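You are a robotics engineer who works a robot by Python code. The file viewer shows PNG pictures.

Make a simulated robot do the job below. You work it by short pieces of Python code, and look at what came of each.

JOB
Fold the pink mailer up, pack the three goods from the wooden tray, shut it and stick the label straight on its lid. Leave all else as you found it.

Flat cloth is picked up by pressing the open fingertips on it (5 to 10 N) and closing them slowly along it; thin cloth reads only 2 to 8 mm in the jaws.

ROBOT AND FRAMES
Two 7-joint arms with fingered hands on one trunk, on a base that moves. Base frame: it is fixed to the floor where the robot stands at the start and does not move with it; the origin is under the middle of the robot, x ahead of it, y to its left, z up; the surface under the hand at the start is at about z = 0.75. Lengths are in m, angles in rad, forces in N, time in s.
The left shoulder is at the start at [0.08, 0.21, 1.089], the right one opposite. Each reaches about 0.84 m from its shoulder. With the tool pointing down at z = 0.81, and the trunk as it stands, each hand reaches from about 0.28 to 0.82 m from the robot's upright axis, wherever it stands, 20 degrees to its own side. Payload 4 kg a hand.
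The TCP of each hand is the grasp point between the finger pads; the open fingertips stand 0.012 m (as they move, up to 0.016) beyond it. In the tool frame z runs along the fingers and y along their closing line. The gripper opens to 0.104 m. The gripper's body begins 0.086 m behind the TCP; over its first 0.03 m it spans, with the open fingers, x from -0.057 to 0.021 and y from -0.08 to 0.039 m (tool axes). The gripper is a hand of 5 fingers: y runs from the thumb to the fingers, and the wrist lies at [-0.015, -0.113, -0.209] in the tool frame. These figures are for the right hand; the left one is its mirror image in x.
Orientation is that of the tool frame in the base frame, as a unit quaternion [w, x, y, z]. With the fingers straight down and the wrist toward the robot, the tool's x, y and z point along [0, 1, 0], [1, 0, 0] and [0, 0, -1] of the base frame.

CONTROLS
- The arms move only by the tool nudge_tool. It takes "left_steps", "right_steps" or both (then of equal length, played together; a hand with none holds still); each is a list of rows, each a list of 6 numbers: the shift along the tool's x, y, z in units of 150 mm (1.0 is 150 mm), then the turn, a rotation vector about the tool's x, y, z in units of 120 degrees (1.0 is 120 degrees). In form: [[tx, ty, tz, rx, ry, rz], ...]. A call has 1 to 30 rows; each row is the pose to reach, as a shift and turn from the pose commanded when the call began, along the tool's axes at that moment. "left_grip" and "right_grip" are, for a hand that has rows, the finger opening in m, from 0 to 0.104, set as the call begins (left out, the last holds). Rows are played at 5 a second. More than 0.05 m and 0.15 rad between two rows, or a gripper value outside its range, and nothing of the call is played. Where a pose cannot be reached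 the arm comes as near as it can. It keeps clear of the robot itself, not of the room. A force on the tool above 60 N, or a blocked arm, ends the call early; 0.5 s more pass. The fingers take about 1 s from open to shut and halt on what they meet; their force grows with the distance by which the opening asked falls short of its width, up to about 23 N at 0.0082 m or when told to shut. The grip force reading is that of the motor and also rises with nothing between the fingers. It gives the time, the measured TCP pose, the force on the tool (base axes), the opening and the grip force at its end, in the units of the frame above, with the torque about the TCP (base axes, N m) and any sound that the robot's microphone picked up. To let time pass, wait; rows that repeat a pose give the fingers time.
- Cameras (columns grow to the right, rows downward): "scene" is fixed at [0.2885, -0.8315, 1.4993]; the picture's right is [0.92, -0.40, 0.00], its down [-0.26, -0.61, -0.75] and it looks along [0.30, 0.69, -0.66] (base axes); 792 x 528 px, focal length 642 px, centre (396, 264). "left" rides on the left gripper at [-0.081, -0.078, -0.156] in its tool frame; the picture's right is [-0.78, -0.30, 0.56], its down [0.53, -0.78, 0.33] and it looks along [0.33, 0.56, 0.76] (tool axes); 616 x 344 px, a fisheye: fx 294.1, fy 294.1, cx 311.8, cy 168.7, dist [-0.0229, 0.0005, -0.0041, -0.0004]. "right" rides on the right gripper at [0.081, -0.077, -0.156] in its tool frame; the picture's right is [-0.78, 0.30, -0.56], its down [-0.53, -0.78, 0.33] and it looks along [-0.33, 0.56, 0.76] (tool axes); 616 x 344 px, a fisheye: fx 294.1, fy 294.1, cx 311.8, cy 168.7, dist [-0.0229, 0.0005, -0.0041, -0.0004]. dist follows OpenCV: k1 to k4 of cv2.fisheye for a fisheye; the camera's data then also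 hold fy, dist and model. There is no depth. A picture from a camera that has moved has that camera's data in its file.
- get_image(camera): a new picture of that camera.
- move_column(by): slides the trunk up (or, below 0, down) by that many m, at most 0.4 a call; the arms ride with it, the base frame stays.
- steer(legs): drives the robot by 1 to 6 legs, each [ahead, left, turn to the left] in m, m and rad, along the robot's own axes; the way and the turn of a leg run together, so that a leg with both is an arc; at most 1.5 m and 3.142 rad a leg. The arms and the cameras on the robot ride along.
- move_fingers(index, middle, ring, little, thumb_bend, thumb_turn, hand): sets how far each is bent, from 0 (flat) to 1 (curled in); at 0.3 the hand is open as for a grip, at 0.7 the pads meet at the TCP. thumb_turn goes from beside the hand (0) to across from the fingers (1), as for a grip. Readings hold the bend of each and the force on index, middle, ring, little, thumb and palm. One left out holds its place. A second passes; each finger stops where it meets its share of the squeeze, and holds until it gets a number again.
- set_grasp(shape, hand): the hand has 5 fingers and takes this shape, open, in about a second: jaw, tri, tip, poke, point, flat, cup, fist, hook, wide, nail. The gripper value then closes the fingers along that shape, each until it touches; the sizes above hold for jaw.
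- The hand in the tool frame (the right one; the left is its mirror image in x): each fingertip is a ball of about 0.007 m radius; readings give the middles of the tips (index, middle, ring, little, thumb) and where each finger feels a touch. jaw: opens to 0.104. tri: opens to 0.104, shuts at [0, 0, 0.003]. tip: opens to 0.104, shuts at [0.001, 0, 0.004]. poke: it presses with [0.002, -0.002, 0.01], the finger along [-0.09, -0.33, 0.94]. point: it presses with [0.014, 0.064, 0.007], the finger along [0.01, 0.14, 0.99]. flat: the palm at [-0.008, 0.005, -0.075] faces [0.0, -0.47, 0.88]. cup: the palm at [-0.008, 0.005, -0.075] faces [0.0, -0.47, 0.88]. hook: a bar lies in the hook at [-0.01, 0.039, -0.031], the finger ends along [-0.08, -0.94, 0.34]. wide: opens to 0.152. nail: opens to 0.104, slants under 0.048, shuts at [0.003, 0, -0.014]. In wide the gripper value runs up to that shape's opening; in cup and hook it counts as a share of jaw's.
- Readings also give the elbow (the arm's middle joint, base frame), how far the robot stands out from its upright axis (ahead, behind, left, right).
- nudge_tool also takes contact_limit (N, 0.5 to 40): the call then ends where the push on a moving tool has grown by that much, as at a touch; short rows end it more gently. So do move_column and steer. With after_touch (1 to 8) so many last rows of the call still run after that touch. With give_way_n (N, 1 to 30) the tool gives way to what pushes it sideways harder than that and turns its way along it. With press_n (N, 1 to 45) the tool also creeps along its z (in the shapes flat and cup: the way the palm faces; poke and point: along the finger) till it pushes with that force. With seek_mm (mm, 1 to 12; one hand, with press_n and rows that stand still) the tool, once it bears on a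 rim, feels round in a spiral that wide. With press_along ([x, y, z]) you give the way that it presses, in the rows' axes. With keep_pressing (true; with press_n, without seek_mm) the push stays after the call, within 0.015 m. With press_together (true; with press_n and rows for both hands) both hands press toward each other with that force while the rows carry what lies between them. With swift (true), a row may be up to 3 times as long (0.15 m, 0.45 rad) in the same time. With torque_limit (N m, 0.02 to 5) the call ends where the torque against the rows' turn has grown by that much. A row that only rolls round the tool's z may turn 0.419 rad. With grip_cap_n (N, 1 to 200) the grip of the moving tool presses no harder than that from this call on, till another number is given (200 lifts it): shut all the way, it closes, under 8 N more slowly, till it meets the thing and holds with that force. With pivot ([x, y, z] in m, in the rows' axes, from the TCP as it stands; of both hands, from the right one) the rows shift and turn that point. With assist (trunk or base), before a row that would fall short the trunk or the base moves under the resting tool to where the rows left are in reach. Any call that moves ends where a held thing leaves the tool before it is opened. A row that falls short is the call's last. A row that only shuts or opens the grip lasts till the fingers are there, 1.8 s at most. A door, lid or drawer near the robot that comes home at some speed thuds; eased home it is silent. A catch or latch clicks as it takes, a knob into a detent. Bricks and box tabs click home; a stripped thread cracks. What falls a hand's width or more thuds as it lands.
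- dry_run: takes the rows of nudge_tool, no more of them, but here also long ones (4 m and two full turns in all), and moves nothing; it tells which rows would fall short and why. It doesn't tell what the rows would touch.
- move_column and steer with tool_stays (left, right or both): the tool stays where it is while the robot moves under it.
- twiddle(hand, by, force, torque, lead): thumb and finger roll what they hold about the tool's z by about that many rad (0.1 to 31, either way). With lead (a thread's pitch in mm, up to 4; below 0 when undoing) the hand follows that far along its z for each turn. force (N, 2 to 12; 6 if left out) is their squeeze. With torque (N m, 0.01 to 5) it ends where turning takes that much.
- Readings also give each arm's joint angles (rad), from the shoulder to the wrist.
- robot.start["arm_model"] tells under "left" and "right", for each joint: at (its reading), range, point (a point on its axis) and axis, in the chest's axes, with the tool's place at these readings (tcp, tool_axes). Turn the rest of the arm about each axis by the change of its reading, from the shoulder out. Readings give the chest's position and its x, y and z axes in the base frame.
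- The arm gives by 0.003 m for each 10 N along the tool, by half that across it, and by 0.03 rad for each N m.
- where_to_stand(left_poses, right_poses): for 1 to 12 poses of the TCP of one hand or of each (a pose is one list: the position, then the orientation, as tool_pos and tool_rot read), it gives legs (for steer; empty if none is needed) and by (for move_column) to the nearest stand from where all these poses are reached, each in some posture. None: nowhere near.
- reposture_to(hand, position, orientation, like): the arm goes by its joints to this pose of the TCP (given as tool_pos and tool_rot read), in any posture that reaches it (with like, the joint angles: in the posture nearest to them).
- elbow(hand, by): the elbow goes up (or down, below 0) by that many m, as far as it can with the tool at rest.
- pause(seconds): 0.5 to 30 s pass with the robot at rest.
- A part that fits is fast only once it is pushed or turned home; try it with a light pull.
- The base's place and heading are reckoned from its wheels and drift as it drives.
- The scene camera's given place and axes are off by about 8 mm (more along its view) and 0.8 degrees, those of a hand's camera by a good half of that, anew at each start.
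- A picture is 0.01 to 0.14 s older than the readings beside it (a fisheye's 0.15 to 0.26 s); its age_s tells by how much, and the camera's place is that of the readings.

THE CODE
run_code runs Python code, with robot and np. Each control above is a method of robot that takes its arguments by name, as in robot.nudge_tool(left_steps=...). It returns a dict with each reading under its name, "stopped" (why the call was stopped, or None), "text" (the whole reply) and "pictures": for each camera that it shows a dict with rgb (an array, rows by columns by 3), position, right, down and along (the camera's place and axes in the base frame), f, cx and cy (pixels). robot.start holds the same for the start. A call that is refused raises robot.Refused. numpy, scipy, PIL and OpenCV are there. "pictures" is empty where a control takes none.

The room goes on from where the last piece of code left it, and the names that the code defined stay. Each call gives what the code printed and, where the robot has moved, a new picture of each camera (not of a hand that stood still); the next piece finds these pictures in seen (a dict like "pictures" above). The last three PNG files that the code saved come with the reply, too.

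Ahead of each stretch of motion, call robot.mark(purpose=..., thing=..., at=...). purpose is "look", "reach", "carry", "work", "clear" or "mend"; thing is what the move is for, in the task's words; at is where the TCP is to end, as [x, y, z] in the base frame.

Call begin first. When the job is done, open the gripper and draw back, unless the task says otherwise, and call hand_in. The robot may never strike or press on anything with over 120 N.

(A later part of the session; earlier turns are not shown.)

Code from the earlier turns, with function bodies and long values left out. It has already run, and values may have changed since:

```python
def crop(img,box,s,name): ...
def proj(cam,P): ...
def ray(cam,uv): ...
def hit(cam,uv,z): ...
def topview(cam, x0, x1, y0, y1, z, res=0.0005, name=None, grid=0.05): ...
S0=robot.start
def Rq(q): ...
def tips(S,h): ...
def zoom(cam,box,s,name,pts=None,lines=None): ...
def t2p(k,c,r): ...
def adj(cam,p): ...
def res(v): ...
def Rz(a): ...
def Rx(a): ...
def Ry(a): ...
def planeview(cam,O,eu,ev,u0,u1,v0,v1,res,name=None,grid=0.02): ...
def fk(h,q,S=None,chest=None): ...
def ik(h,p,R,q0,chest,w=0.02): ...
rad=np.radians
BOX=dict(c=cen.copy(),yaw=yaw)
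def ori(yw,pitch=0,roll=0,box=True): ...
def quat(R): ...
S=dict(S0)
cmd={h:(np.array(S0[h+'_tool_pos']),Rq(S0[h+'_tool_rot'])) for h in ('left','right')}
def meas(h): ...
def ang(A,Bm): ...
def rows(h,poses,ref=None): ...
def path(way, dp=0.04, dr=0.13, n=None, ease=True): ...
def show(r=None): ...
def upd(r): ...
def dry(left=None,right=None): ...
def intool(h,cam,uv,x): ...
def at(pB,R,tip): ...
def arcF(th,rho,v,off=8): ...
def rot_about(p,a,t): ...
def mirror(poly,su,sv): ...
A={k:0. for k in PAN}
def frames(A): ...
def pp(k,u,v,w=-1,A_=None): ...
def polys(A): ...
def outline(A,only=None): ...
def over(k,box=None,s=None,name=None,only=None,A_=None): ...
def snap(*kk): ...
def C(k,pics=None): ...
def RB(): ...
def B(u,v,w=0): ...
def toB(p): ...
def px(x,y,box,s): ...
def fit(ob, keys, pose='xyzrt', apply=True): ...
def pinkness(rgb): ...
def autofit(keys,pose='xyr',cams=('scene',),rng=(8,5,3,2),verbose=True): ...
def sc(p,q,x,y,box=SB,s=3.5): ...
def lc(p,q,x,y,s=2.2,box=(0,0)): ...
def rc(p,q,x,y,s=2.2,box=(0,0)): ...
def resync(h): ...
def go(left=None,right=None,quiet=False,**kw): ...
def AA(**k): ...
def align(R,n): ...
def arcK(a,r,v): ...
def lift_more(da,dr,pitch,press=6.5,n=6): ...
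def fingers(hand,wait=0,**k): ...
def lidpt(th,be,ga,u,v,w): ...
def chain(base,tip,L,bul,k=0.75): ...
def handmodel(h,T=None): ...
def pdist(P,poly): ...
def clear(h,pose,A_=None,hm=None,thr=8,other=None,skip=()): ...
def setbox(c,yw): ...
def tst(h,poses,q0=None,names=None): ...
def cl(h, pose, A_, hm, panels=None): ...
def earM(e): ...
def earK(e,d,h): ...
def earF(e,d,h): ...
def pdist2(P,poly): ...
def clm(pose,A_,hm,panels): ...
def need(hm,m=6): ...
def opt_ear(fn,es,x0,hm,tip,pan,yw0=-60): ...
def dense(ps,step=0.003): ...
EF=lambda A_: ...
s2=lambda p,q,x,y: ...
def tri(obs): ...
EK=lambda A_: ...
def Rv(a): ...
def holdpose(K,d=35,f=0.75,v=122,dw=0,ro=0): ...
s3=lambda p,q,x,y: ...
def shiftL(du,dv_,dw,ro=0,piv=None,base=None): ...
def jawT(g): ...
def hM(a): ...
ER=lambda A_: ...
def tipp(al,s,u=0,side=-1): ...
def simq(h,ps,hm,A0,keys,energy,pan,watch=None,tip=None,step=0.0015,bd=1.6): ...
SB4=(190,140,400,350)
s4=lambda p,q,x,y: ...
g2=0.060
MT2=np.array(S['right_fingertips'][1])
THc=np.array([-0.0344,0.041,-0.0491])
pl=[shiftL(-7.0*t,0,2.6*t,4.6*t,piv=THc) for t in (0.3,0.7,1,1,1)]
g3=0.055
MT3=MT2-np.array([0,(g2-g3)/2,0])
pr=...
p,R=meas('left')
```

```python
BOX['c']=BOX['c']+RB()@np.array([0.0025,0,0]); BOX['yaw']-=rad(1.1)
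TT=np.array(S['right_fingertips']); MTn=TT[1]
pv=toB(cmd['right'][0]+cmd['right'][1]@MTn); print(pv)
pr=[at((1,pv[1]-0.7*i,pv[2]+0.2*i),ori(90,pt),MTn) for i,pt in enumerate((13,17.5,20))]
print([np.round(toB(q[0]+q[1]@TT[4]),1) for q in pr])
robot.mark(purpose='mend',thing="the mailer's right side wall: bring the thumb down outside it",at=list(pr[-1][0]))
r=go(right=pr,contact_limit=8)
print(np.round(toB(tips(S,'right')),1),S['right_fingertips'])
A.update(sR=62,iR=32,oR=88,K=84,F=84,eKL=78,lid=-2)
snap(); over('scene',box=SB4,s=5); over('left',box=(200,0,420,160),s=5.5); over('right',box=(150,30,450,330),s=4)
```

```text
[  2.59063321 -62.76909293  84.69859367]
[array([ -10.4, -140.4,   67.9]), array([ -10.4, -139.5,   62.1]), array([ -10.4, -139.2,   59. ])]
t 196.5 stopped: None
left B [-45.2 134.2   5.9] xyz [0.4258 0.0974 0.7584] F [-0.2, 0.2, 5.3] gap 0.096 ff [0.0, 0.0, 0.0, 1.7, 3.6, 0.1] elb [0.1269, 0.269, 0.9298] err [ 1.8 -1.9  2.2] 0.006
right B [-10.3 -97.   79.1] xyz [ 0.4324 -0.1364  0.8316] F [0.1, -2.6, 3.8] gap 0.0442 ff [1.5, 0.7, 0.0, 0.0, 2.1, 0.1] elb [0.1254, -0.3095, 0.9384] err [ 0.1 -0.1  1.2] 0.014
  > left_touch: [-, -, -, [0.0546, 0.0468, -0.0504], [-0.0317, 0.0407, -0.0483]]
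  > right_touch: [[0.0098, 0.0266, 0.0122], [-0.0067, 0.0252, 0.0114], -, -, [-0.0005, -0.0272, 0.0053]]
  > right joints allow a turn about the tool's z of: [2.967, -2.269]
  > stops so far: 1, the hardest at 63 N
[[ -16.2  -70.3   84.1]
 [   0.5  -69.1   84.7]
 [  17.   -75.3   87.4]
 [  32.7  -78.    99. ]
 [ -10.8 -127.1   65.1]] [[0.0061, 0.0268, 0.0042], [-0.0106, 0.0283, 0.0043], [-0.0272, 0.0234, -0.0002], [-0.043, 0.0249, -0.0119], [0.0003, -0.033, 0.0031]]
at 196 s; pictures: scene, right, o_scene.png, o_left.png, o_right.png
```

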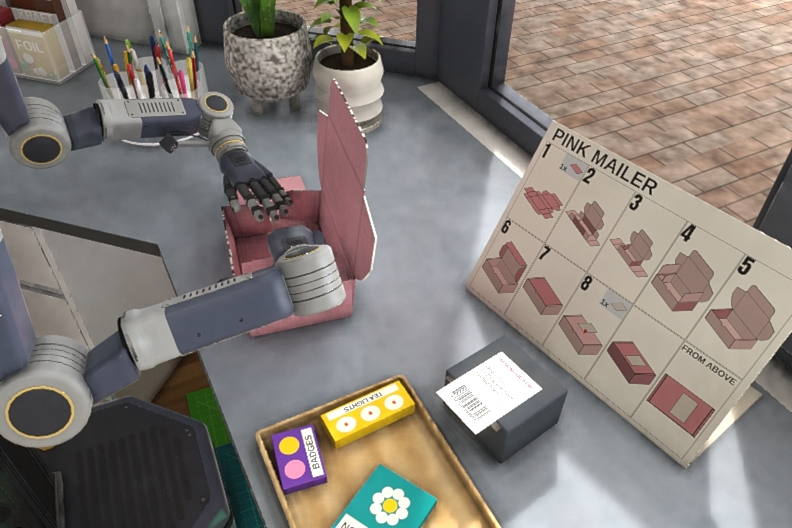

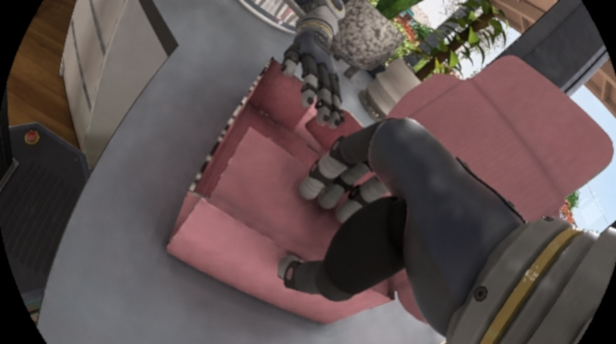

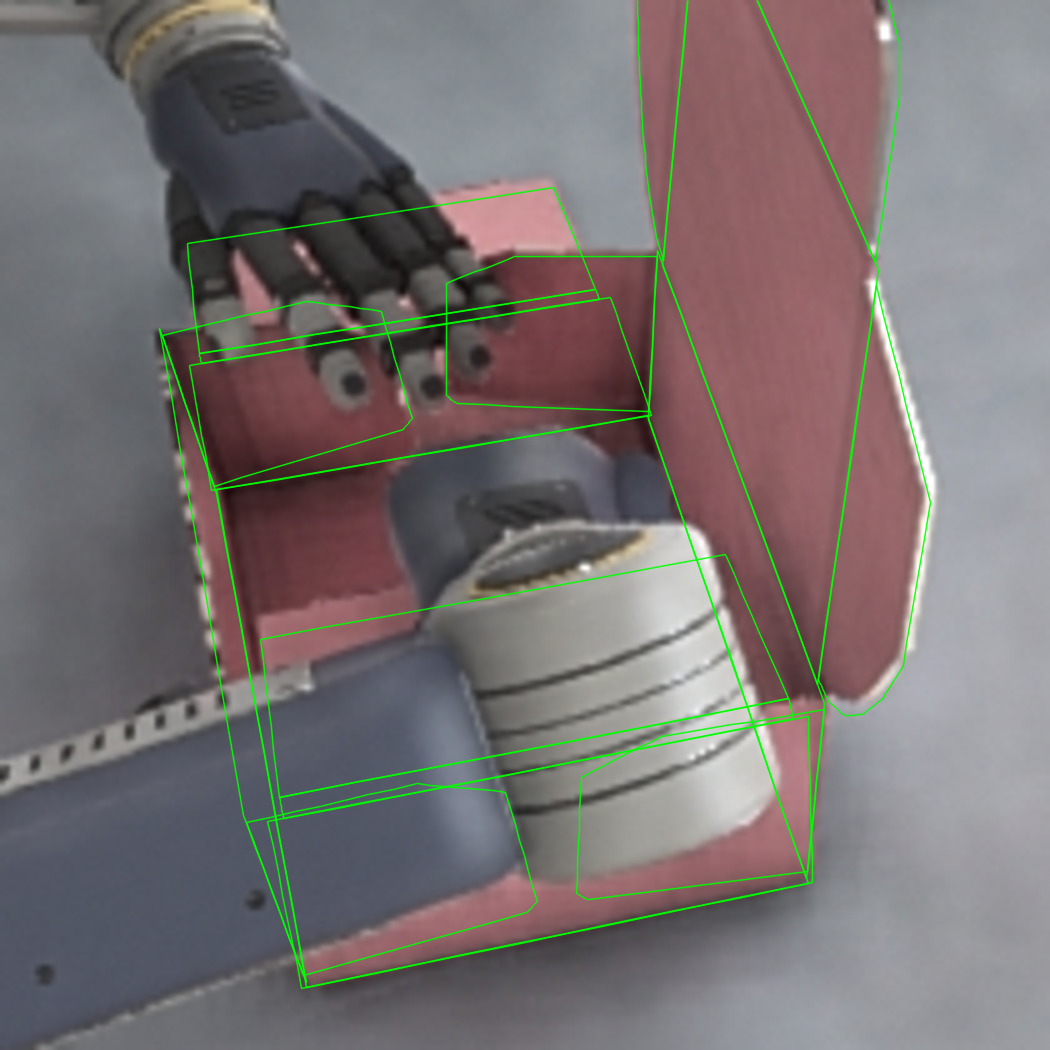

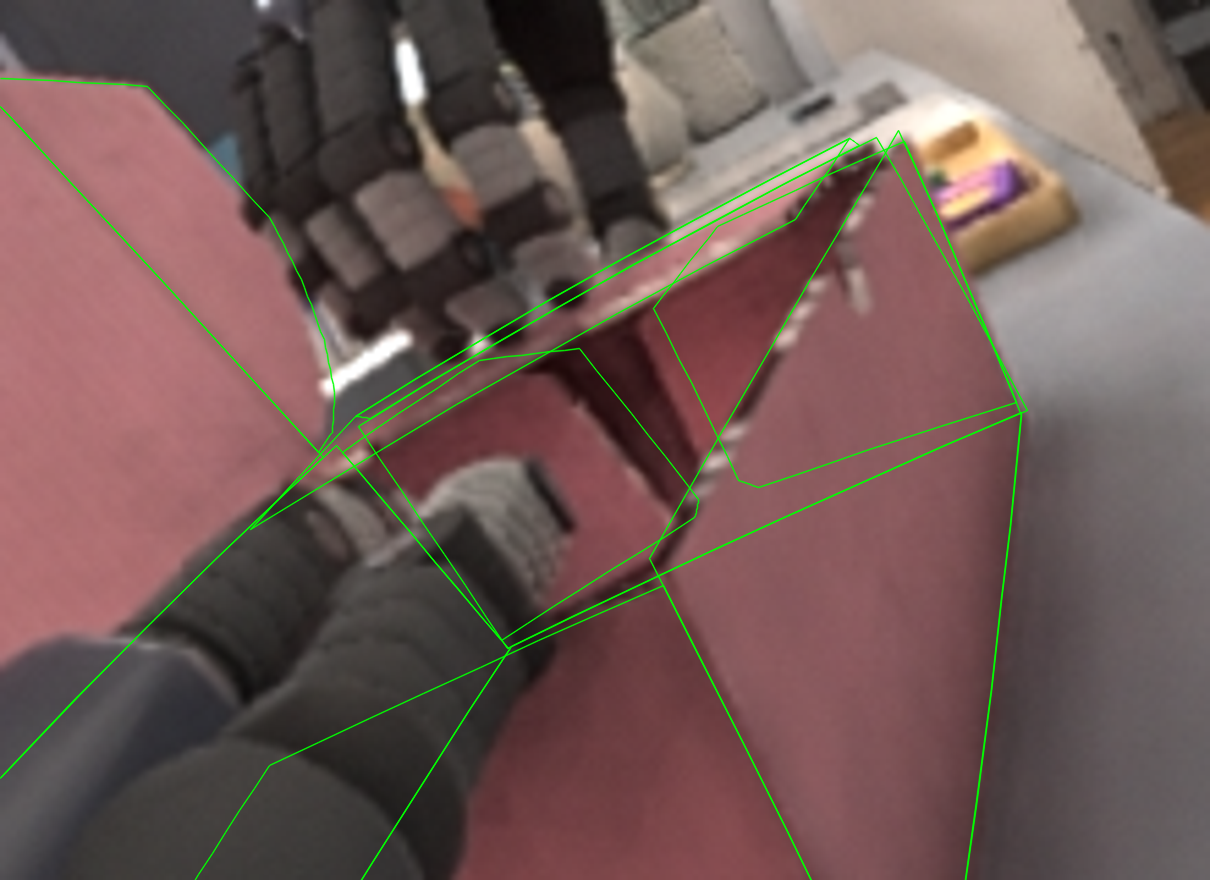

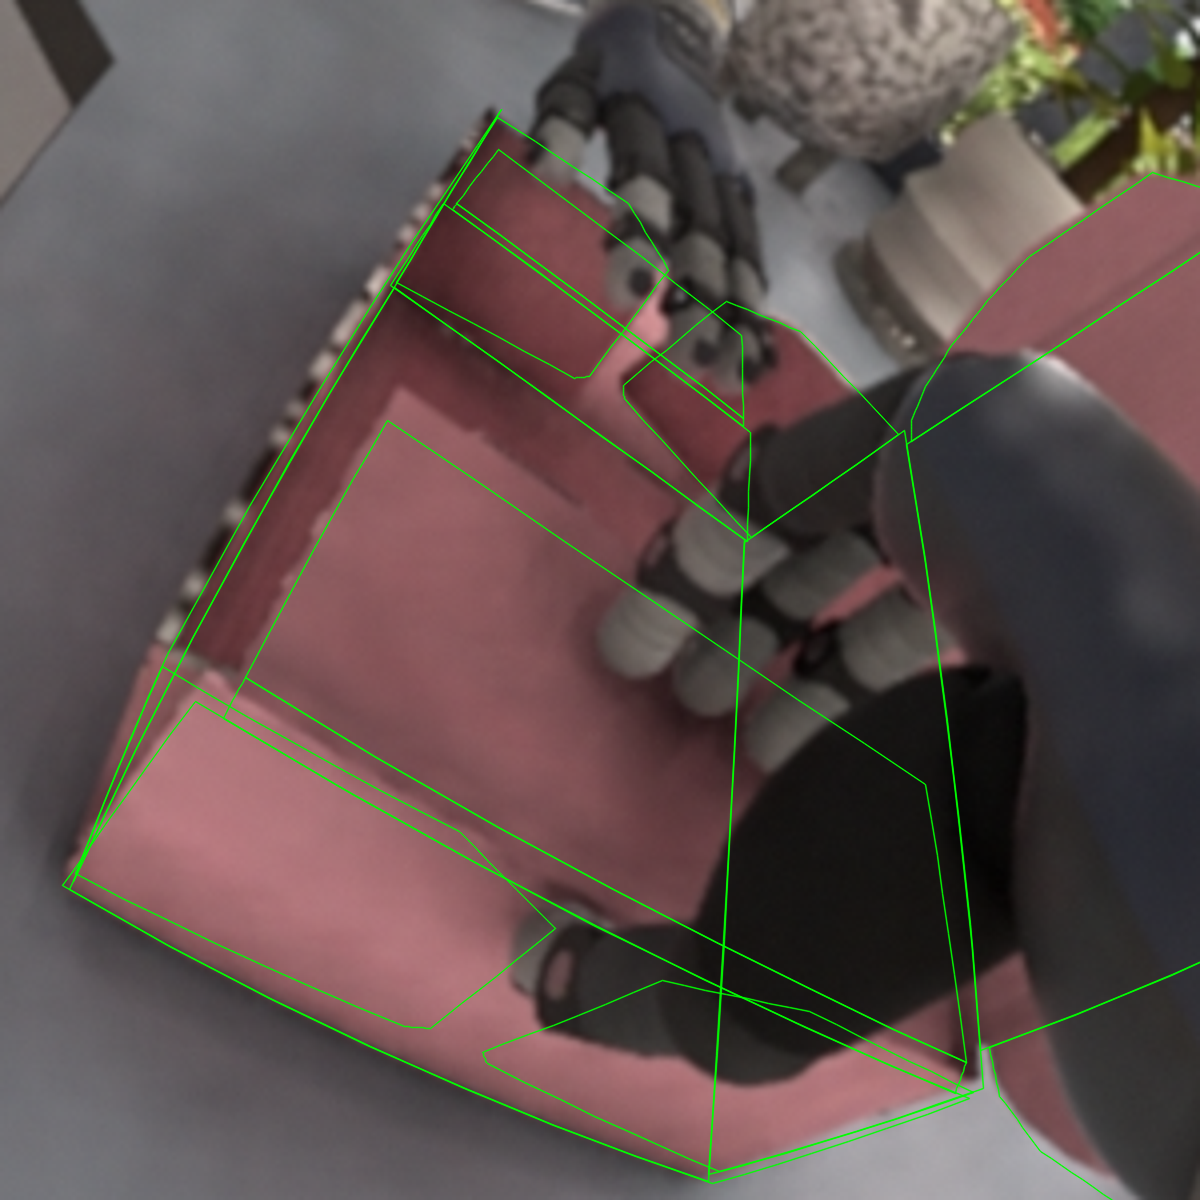

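```python
print(S['right_finger_force'],S['right_bend'])
TT=np.array(S['right_fingertips']); TH4=np.array([0,-0.031,0.003])
pr=[at((-10.8,-128.5,w),ori(90,pt),TH4) for w,pt in ((63,18),(60,15.5),(56,13.5),(52,12),(47,10.5),(43,9.5))]
print([np.round(toB(q[0]+q[1]@TT[1]),1) for q in pr])
robot.mark(purpose='work',thing="the mailer's right side wall: roll its inner panel down over the ears",at=list(pr[-1][0]))
r=go(right=pr,right_grip=0.048,contact_limit=10)
print(np.round(toB(tips(S,'right')),1),S['right_fingertips'],S['right_finger_force'])
A.update(sR=85,iR=38,oR=90)
snap(); over('scene',box=SB4,s=5); over('left',box=(200,0,420,160),s=5.5); over('right',box=(150,30,450,330),s=4)
```

```text
1.4 [0.56, 0.54, 0.58, 0.58, 0.52, 1.0]
[array([ -0.2, -71.7,  80.1]), array([ -0.2, -71. ,  74.6]), array([ -0.2, -70.5,  68.6]), array([ -0.2, -70.2,  63.1]), array([ -0.2, -70. ,  56.5]), array([ -0.2, -69.8,  51.5])]
t 198.2 stopped: None
left B [-45.9 134.9   5.2] xyz [0.4251 0.0981 0.7577] F [0.2, 0.5, 4.1] gap 0.096 ff [0.0, 0.0, 0.0, 1.2, 3.0, 0.0] elb [0.1269, 0.269, 0.9298] err [ 1.1 -1.2  1.5] 0.004
right B [-11.4 -98.2  52.3] xyz [ 0.4312 -0.1374  0.8048] F [-0.3, -0.4, 2.0] gap 0.0487 ff [0.6, 1.1, 0.0, 0.0, 0.5, 0.1] elb [0.1309, -0.3085, 0.9377] err [-0.6  0.3  1.2] 0.012
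  > left_touch: [-, -, -, [0.055, 0.0458, -0.0506], [-0.0309, 0.0422, -0.0492]]
  > right_touch: [[0.0063, 0.0268, 0.0074], [-0.011, 0.0309, 0.0131], -, -, [0.0003, -0.026, 0.0035]]
  > right joints allow a turn about the tool's z of: [2.967, -2.269]
  > stops so far: 1, the hardest at 63 N
[[ -16.7  -68.    53.3]
 [   0.   -65.8   52.6]
 [  16.4  -67.    57.9]
 [  32.2  -66.9   69.6]
 [ -12.  -130.3   44. ]] [[0.0056, 0.0299, 0.0038], [-0.0111, 0.0321, 0.005], [-0.0275, 0.0319, -0.0003], [-0.0434, 0.034, -0.0118], [0.0003, -0.033, 0.0031]] 0.0
at 198 s; pictures: scene, right, o_scene.png, o_left.png, o_right.png
```

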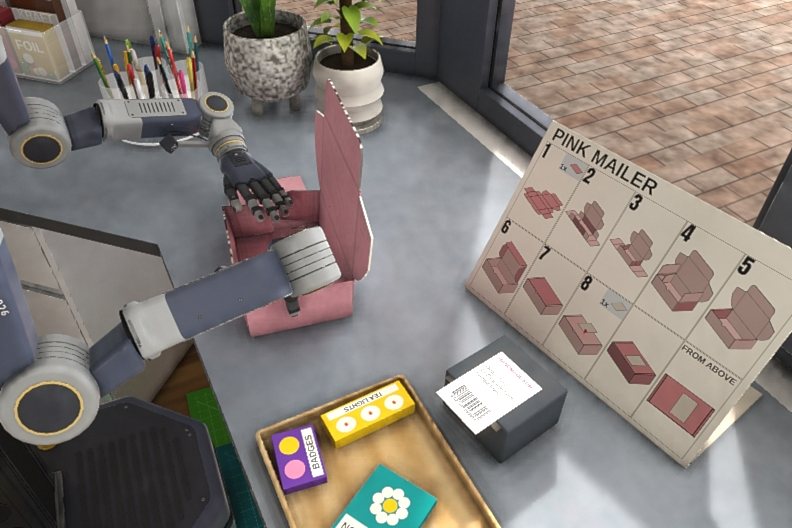

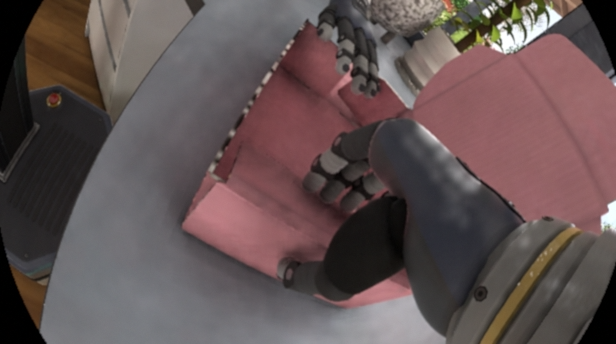

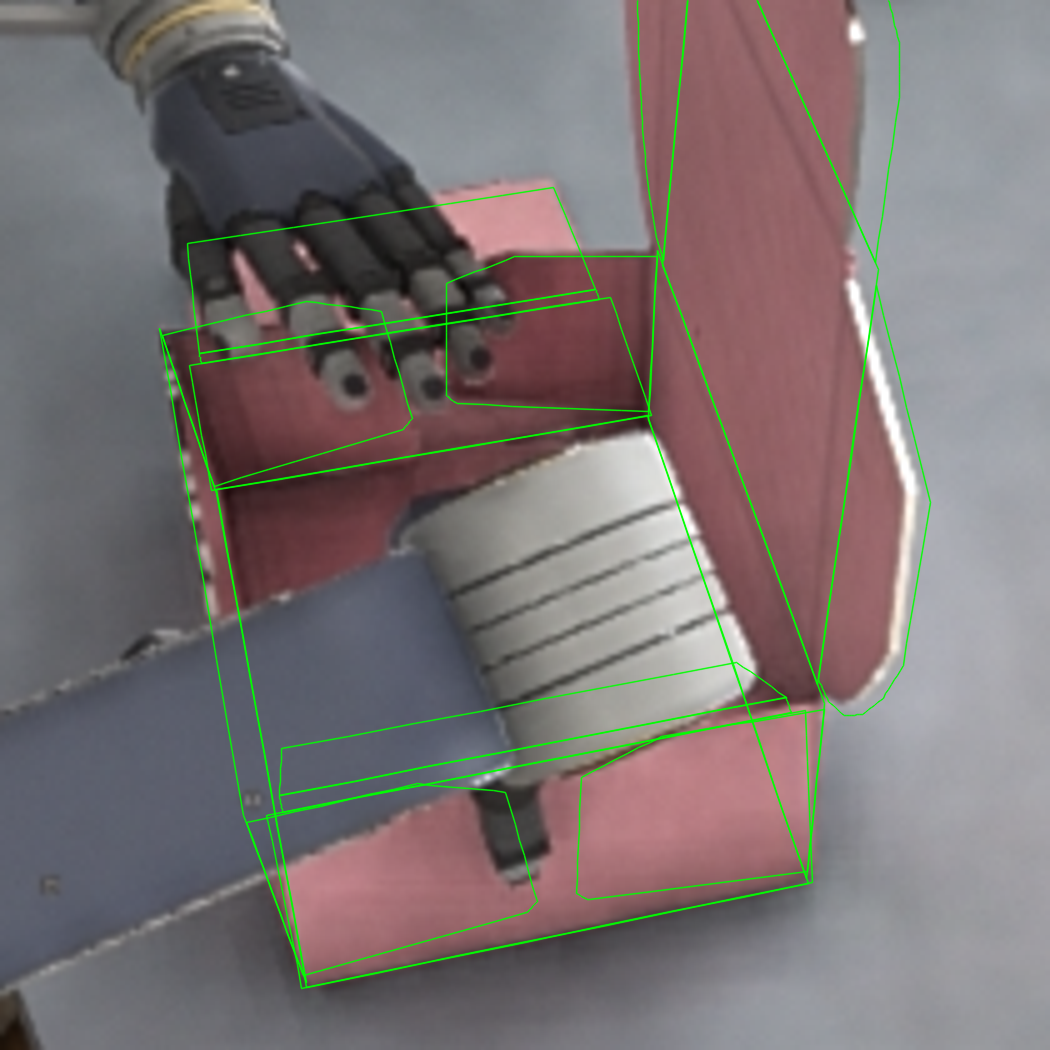

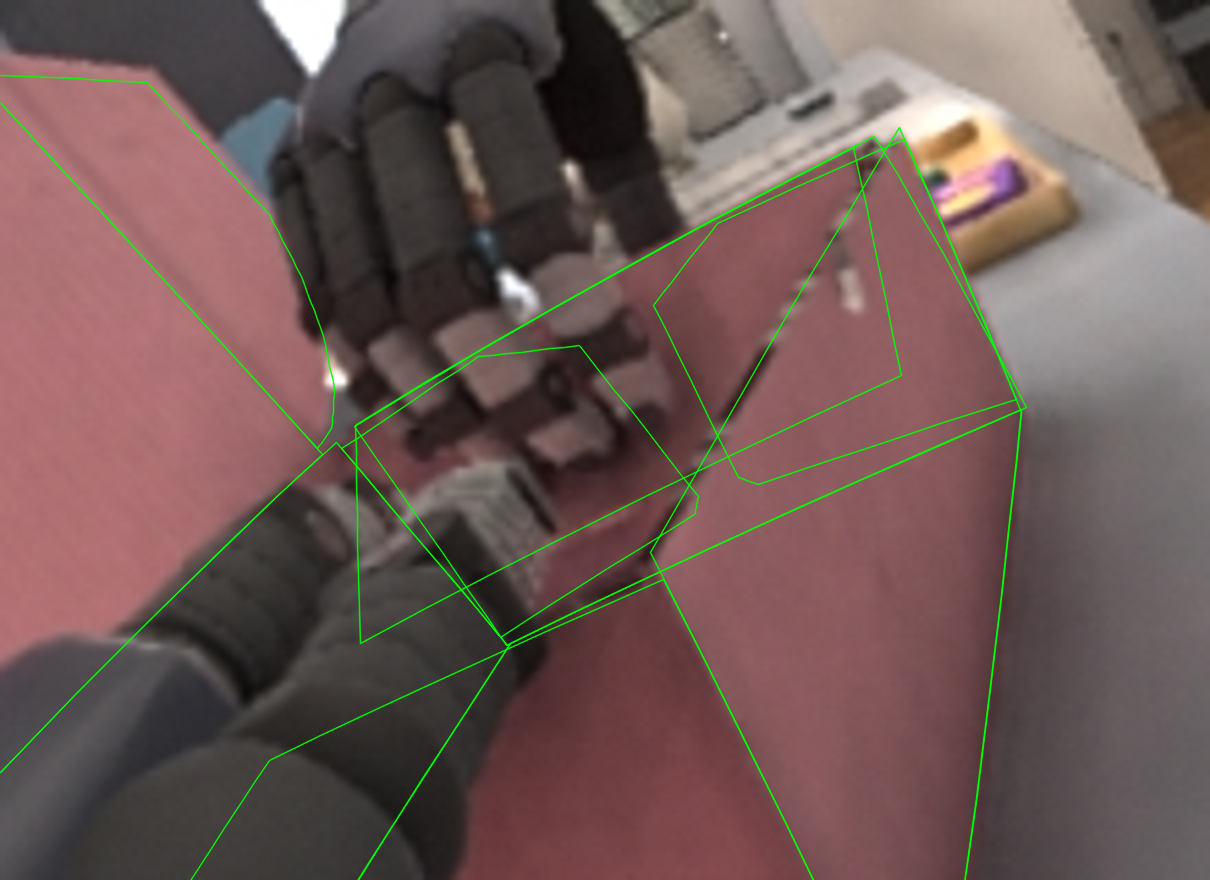

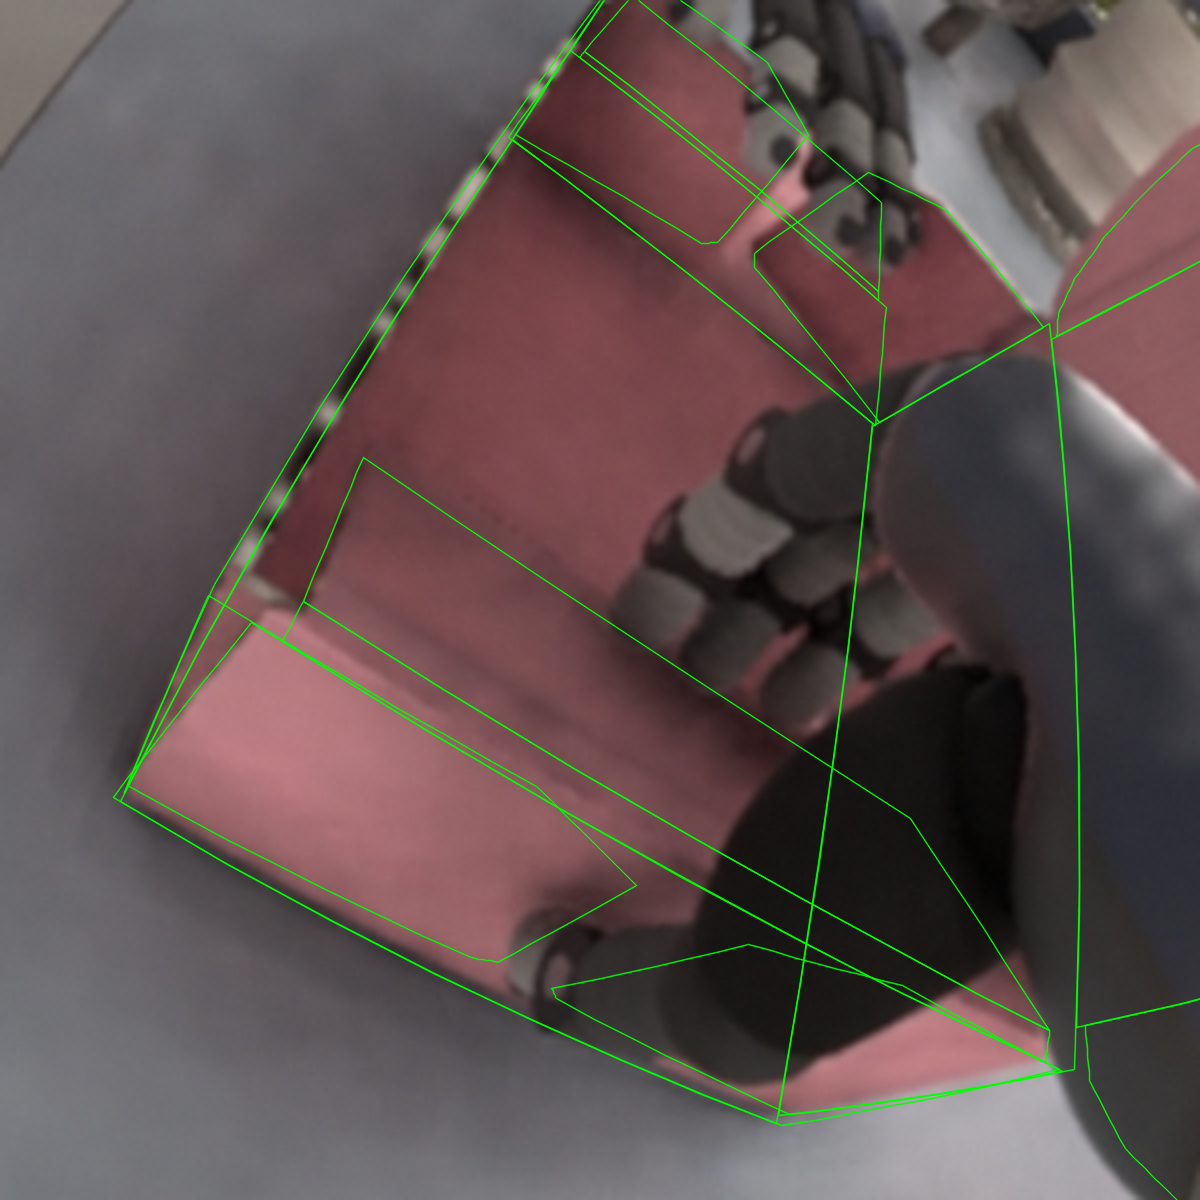

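```python
BOX['c']=BOX['c']+RB()@np.array([0,0.002,0])
p0=toB(cmd['right'][0]); print(p0)
pr=[(B(-11,v,w),ori(90,pt)) for v,w,pt in ((-106,44,8),(-110,35,6),(-111,31,5))]
robot.mark(purpose='work',thing="the mailer's right side wall: swing the inner wall down against the ears",at=list(pr[-1][0]))
r=go(right=pr,right_grip=0.026)
print(np.round(toB(tips(S,'right')),1),S['right_fingertips'],S['right_finger_force'])
A.update(sR=90,iR=68,oR=90)
snap(); over('scene',box=SB4,s=5); over('left',box=(200,0,420,160),s=5.5); over('right',box=(150,30,450,330),s=4)
```

```text
[ -10.8        -100.42028917   51.07533259]
t 199.4 stopped: None
left B [-45.8 132.9   4.9] xyz [0.4252 0.0981 0.7574] F [0.3, 0.5, 3.5] gap 0.096 ff [0.0, 0.1, 0.0, 0.1, 3.7, 0.1] elb [0.1251, 0.2706, 0.9293] err [ 1.2 -1.2  1.2] 0.003
right B [ -11.6 -109.5   33.3] xyz [ 0.4299 -0.1466  0.7858] F [1.1, 0.6, 1.7] gap 0.035 ff [2.0, 0.4, 0.0, 0.0, 1.4, 0.1] elb [0.1283, -0.3185, 0.9434] err [-0.4  1.6  2.3] 0.01
  > left_touch: [-, -, -, -, [-0.0302, 0.0428, -0.049]]
  > right_touch: [[0.0064, 0.018, 0.0057], [-0.0108, 0.0192, 0.0059], -, -, [-0.0002, -0.0164, 0.0032]]
  > right joints allow a turn about the tool's z of: [2.967, -2.443]
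  > stops so far: 1, the hardest at 63 N
[[-1.780e+01 -8.600e+01  3.050e+01]
 [ 1.000e-01 -8.470e+01  3.140e+01]
 [ 1.580e+01 -8.660e+01  3.480e+01]
 [ 3.090e+01 -8.860e+01  4.810e+01]
 [-1.210e+01 -1.309e+02  2.910e+01]] [[0.0064, 0.0231, 0.0047], [-0.0115, 0.0246, 0.004], [-0.0272, 0.0231, 0.0005], [-0.0424, 0.0223, -0.0128], [0.0004, -0.0217, 0.0024]] 6.7
at 200 s; pictures: scene, right, o_scene.png, o_left.png, o_right.png
```

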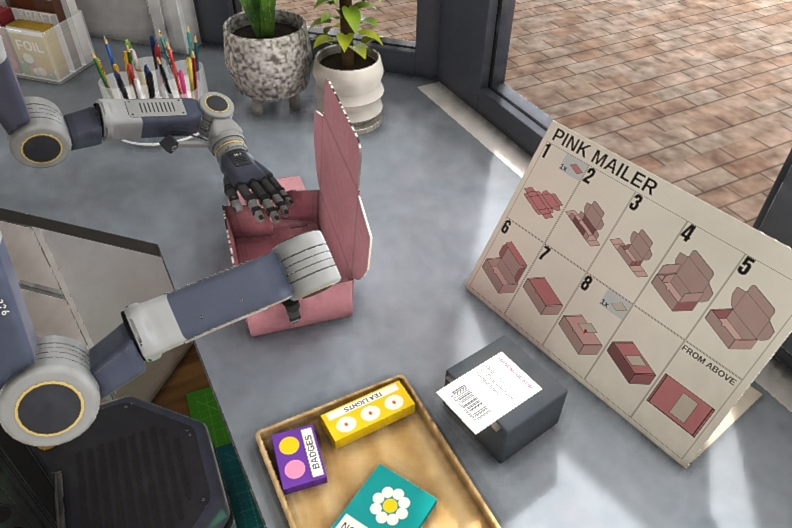

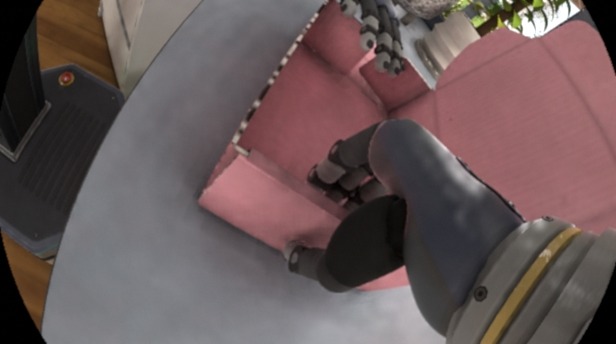

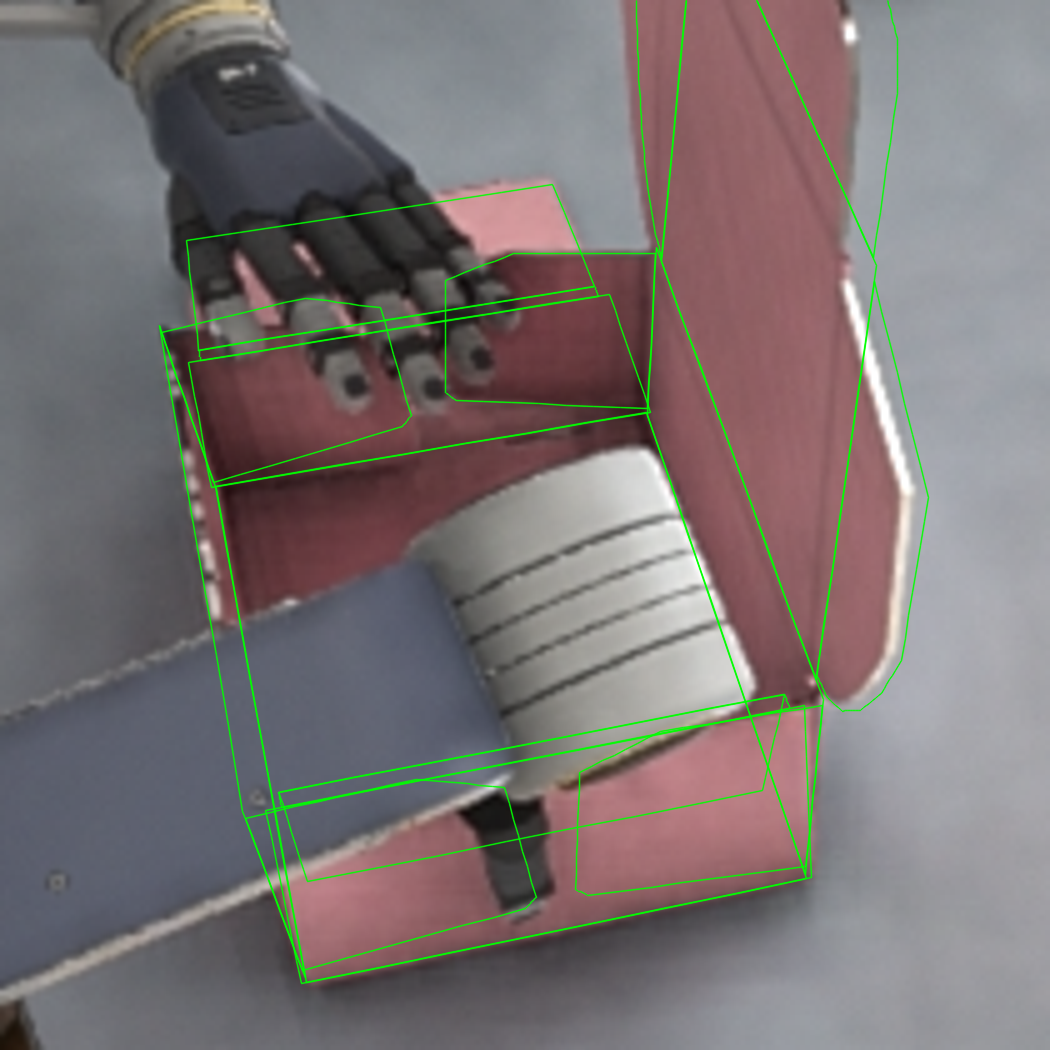

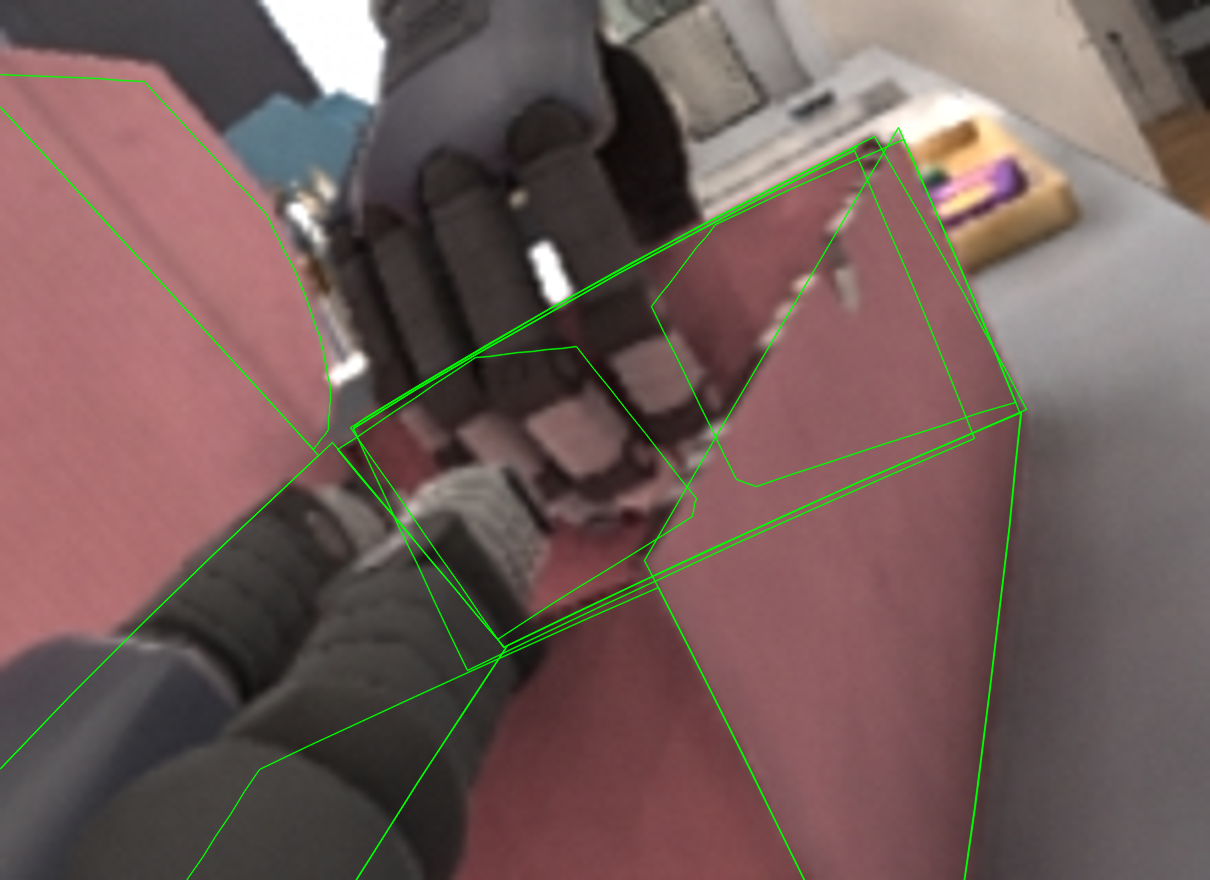

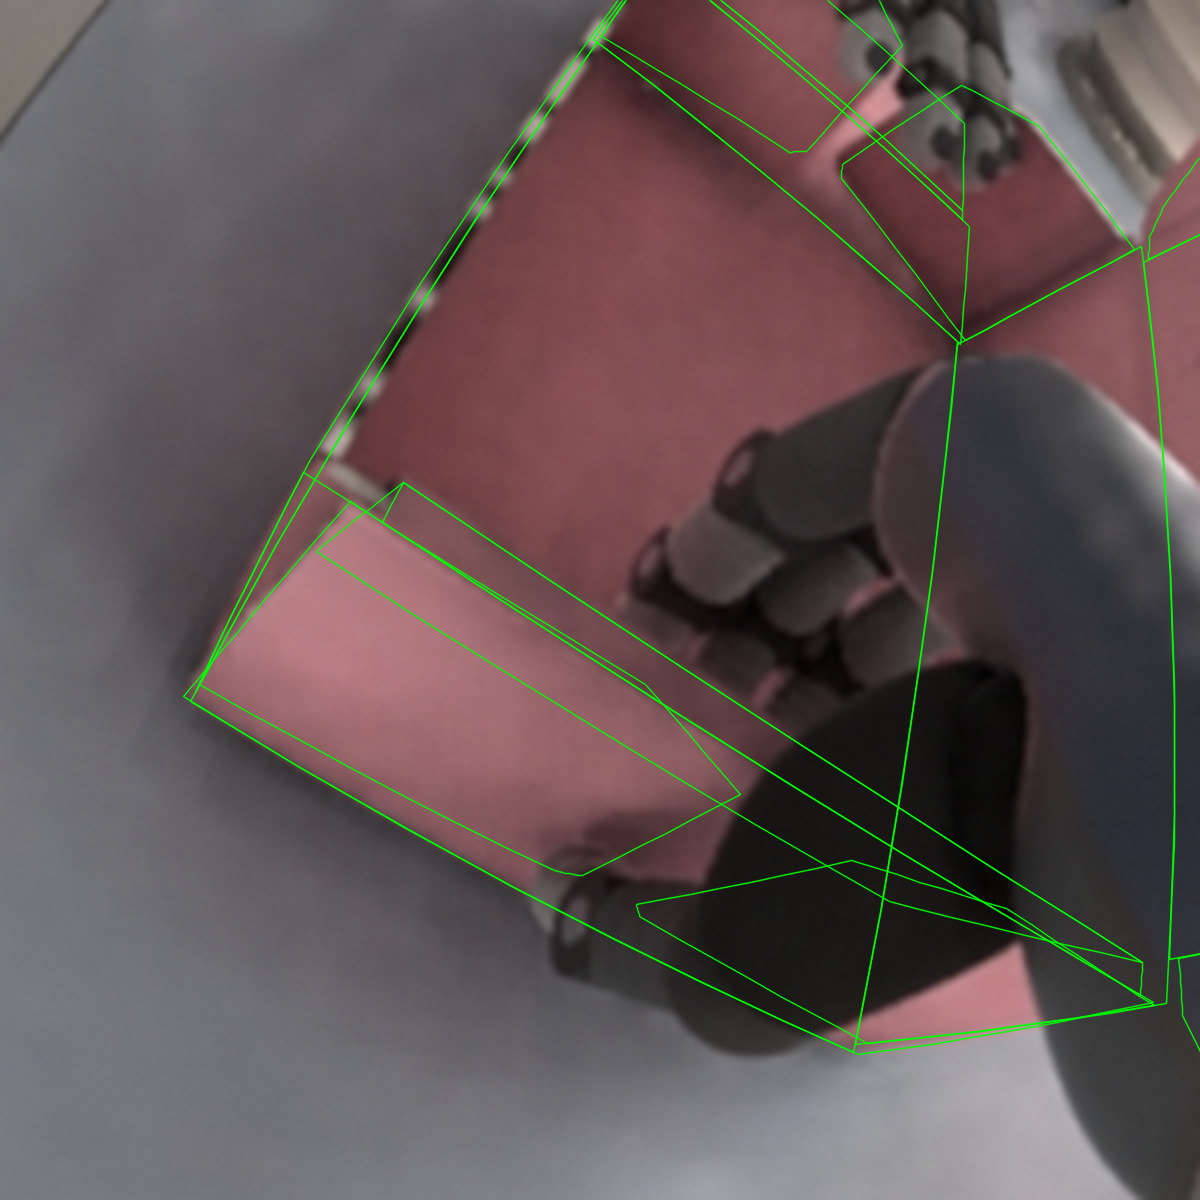

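```python
pr=[(B(-11,v,w),ori(90,pt)) for v,w,pt in ((-113.5,30,4),(-116,29,3),(-118,28.5,2),(-119.5,28,1),(-119.5,28,1),(-119.5,28,1))]
robot.mark(purpose='work',thing="the mailer's right side wall: press the inner wall out against the ears",at=list(pr[-1][0]))
r=go(right=pr,right_grip=0.0)
print(np.round(toB(tips(S,'right')),1).tolist(),S['right_fingertips'],S['right_finger_force'])
print([k for k in r if k not in S0], r.get('sound'))
A.update(sR=90,iR=90,oR=90,K=86.5,F=86)
snap(); over('scene',box=SB4,s=5); over('left',box=(200,0,420,160),s=5.5); over('right',box=(150,30,450,330),s=4)
```

```text
t 201.5 stopped: None
left B [-46.3 133.1   4.8] xyz [0.4248 0.0984 0.7573] F [0.3, 0.6, 2.9] gap 0.096 ff [0.1, 0.0, 0.1, 0.0, 3.4, 0.1] elb [0.1251, 0.2706, 0.9293] err [ 0.8 -0.9  1.1] 0.005
right B [ -11.9 -115.    30.6] xyz [ 0.4289 -0.1521  0.7831] F [0.4, 3.4, 7.0] gap 0.0195 ff [12.4, 7.1, 1.5, 1.2, 17.6, 0.0] elb [0.1308, -0.318, 0.9403] err [-0.4  4.5  2.6] 0.008
  > left_mean force: [0.72, 0.05, 3.47]
  > left_touch: [-, -, -, -, [-0.0308, 0.0431, -0.049]]
  > right_mean force: [0.14, 3.07, 7.19]
  > right_touch: [[0.0067, 0.0113, 0.0048], [-0.0107, 0.0127, 0.005], [-0.0281, 0.0121, 0.0007], [-0.0426, 0.0088, -0.0114], [-0.0004, -0.01, 0.0018]]
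  > right joints allow a turn about the tool's z of: [2.967, -2.443]
  > stops so far: 1, the hardest at 63 N
[[-18.1, -99.1, 27.2], [-1.0, -98.8, 28.6], [16.4, -98.2, 32.3], [30.8, -102.1, 43.7], [-12.2, -129.9, 28.1]] [[0.0063, 0.0159, 0.0037], [-0.0108, 0.0162, 0.0024], [-0.0283, 0.017, -0.0012], [-0.0427, 0.0133, -0.0125], [0.0003, -0.0149, 0.0022]] 23.3
['left_mean force', 'left_touch', 'right_mean force', 'right_touch', "right joints allow a turn about the tool's z of", 'stops so far'] None
at 202 s; pictures: scene, right, o_scene.png, o_left.png, o_right.png
```

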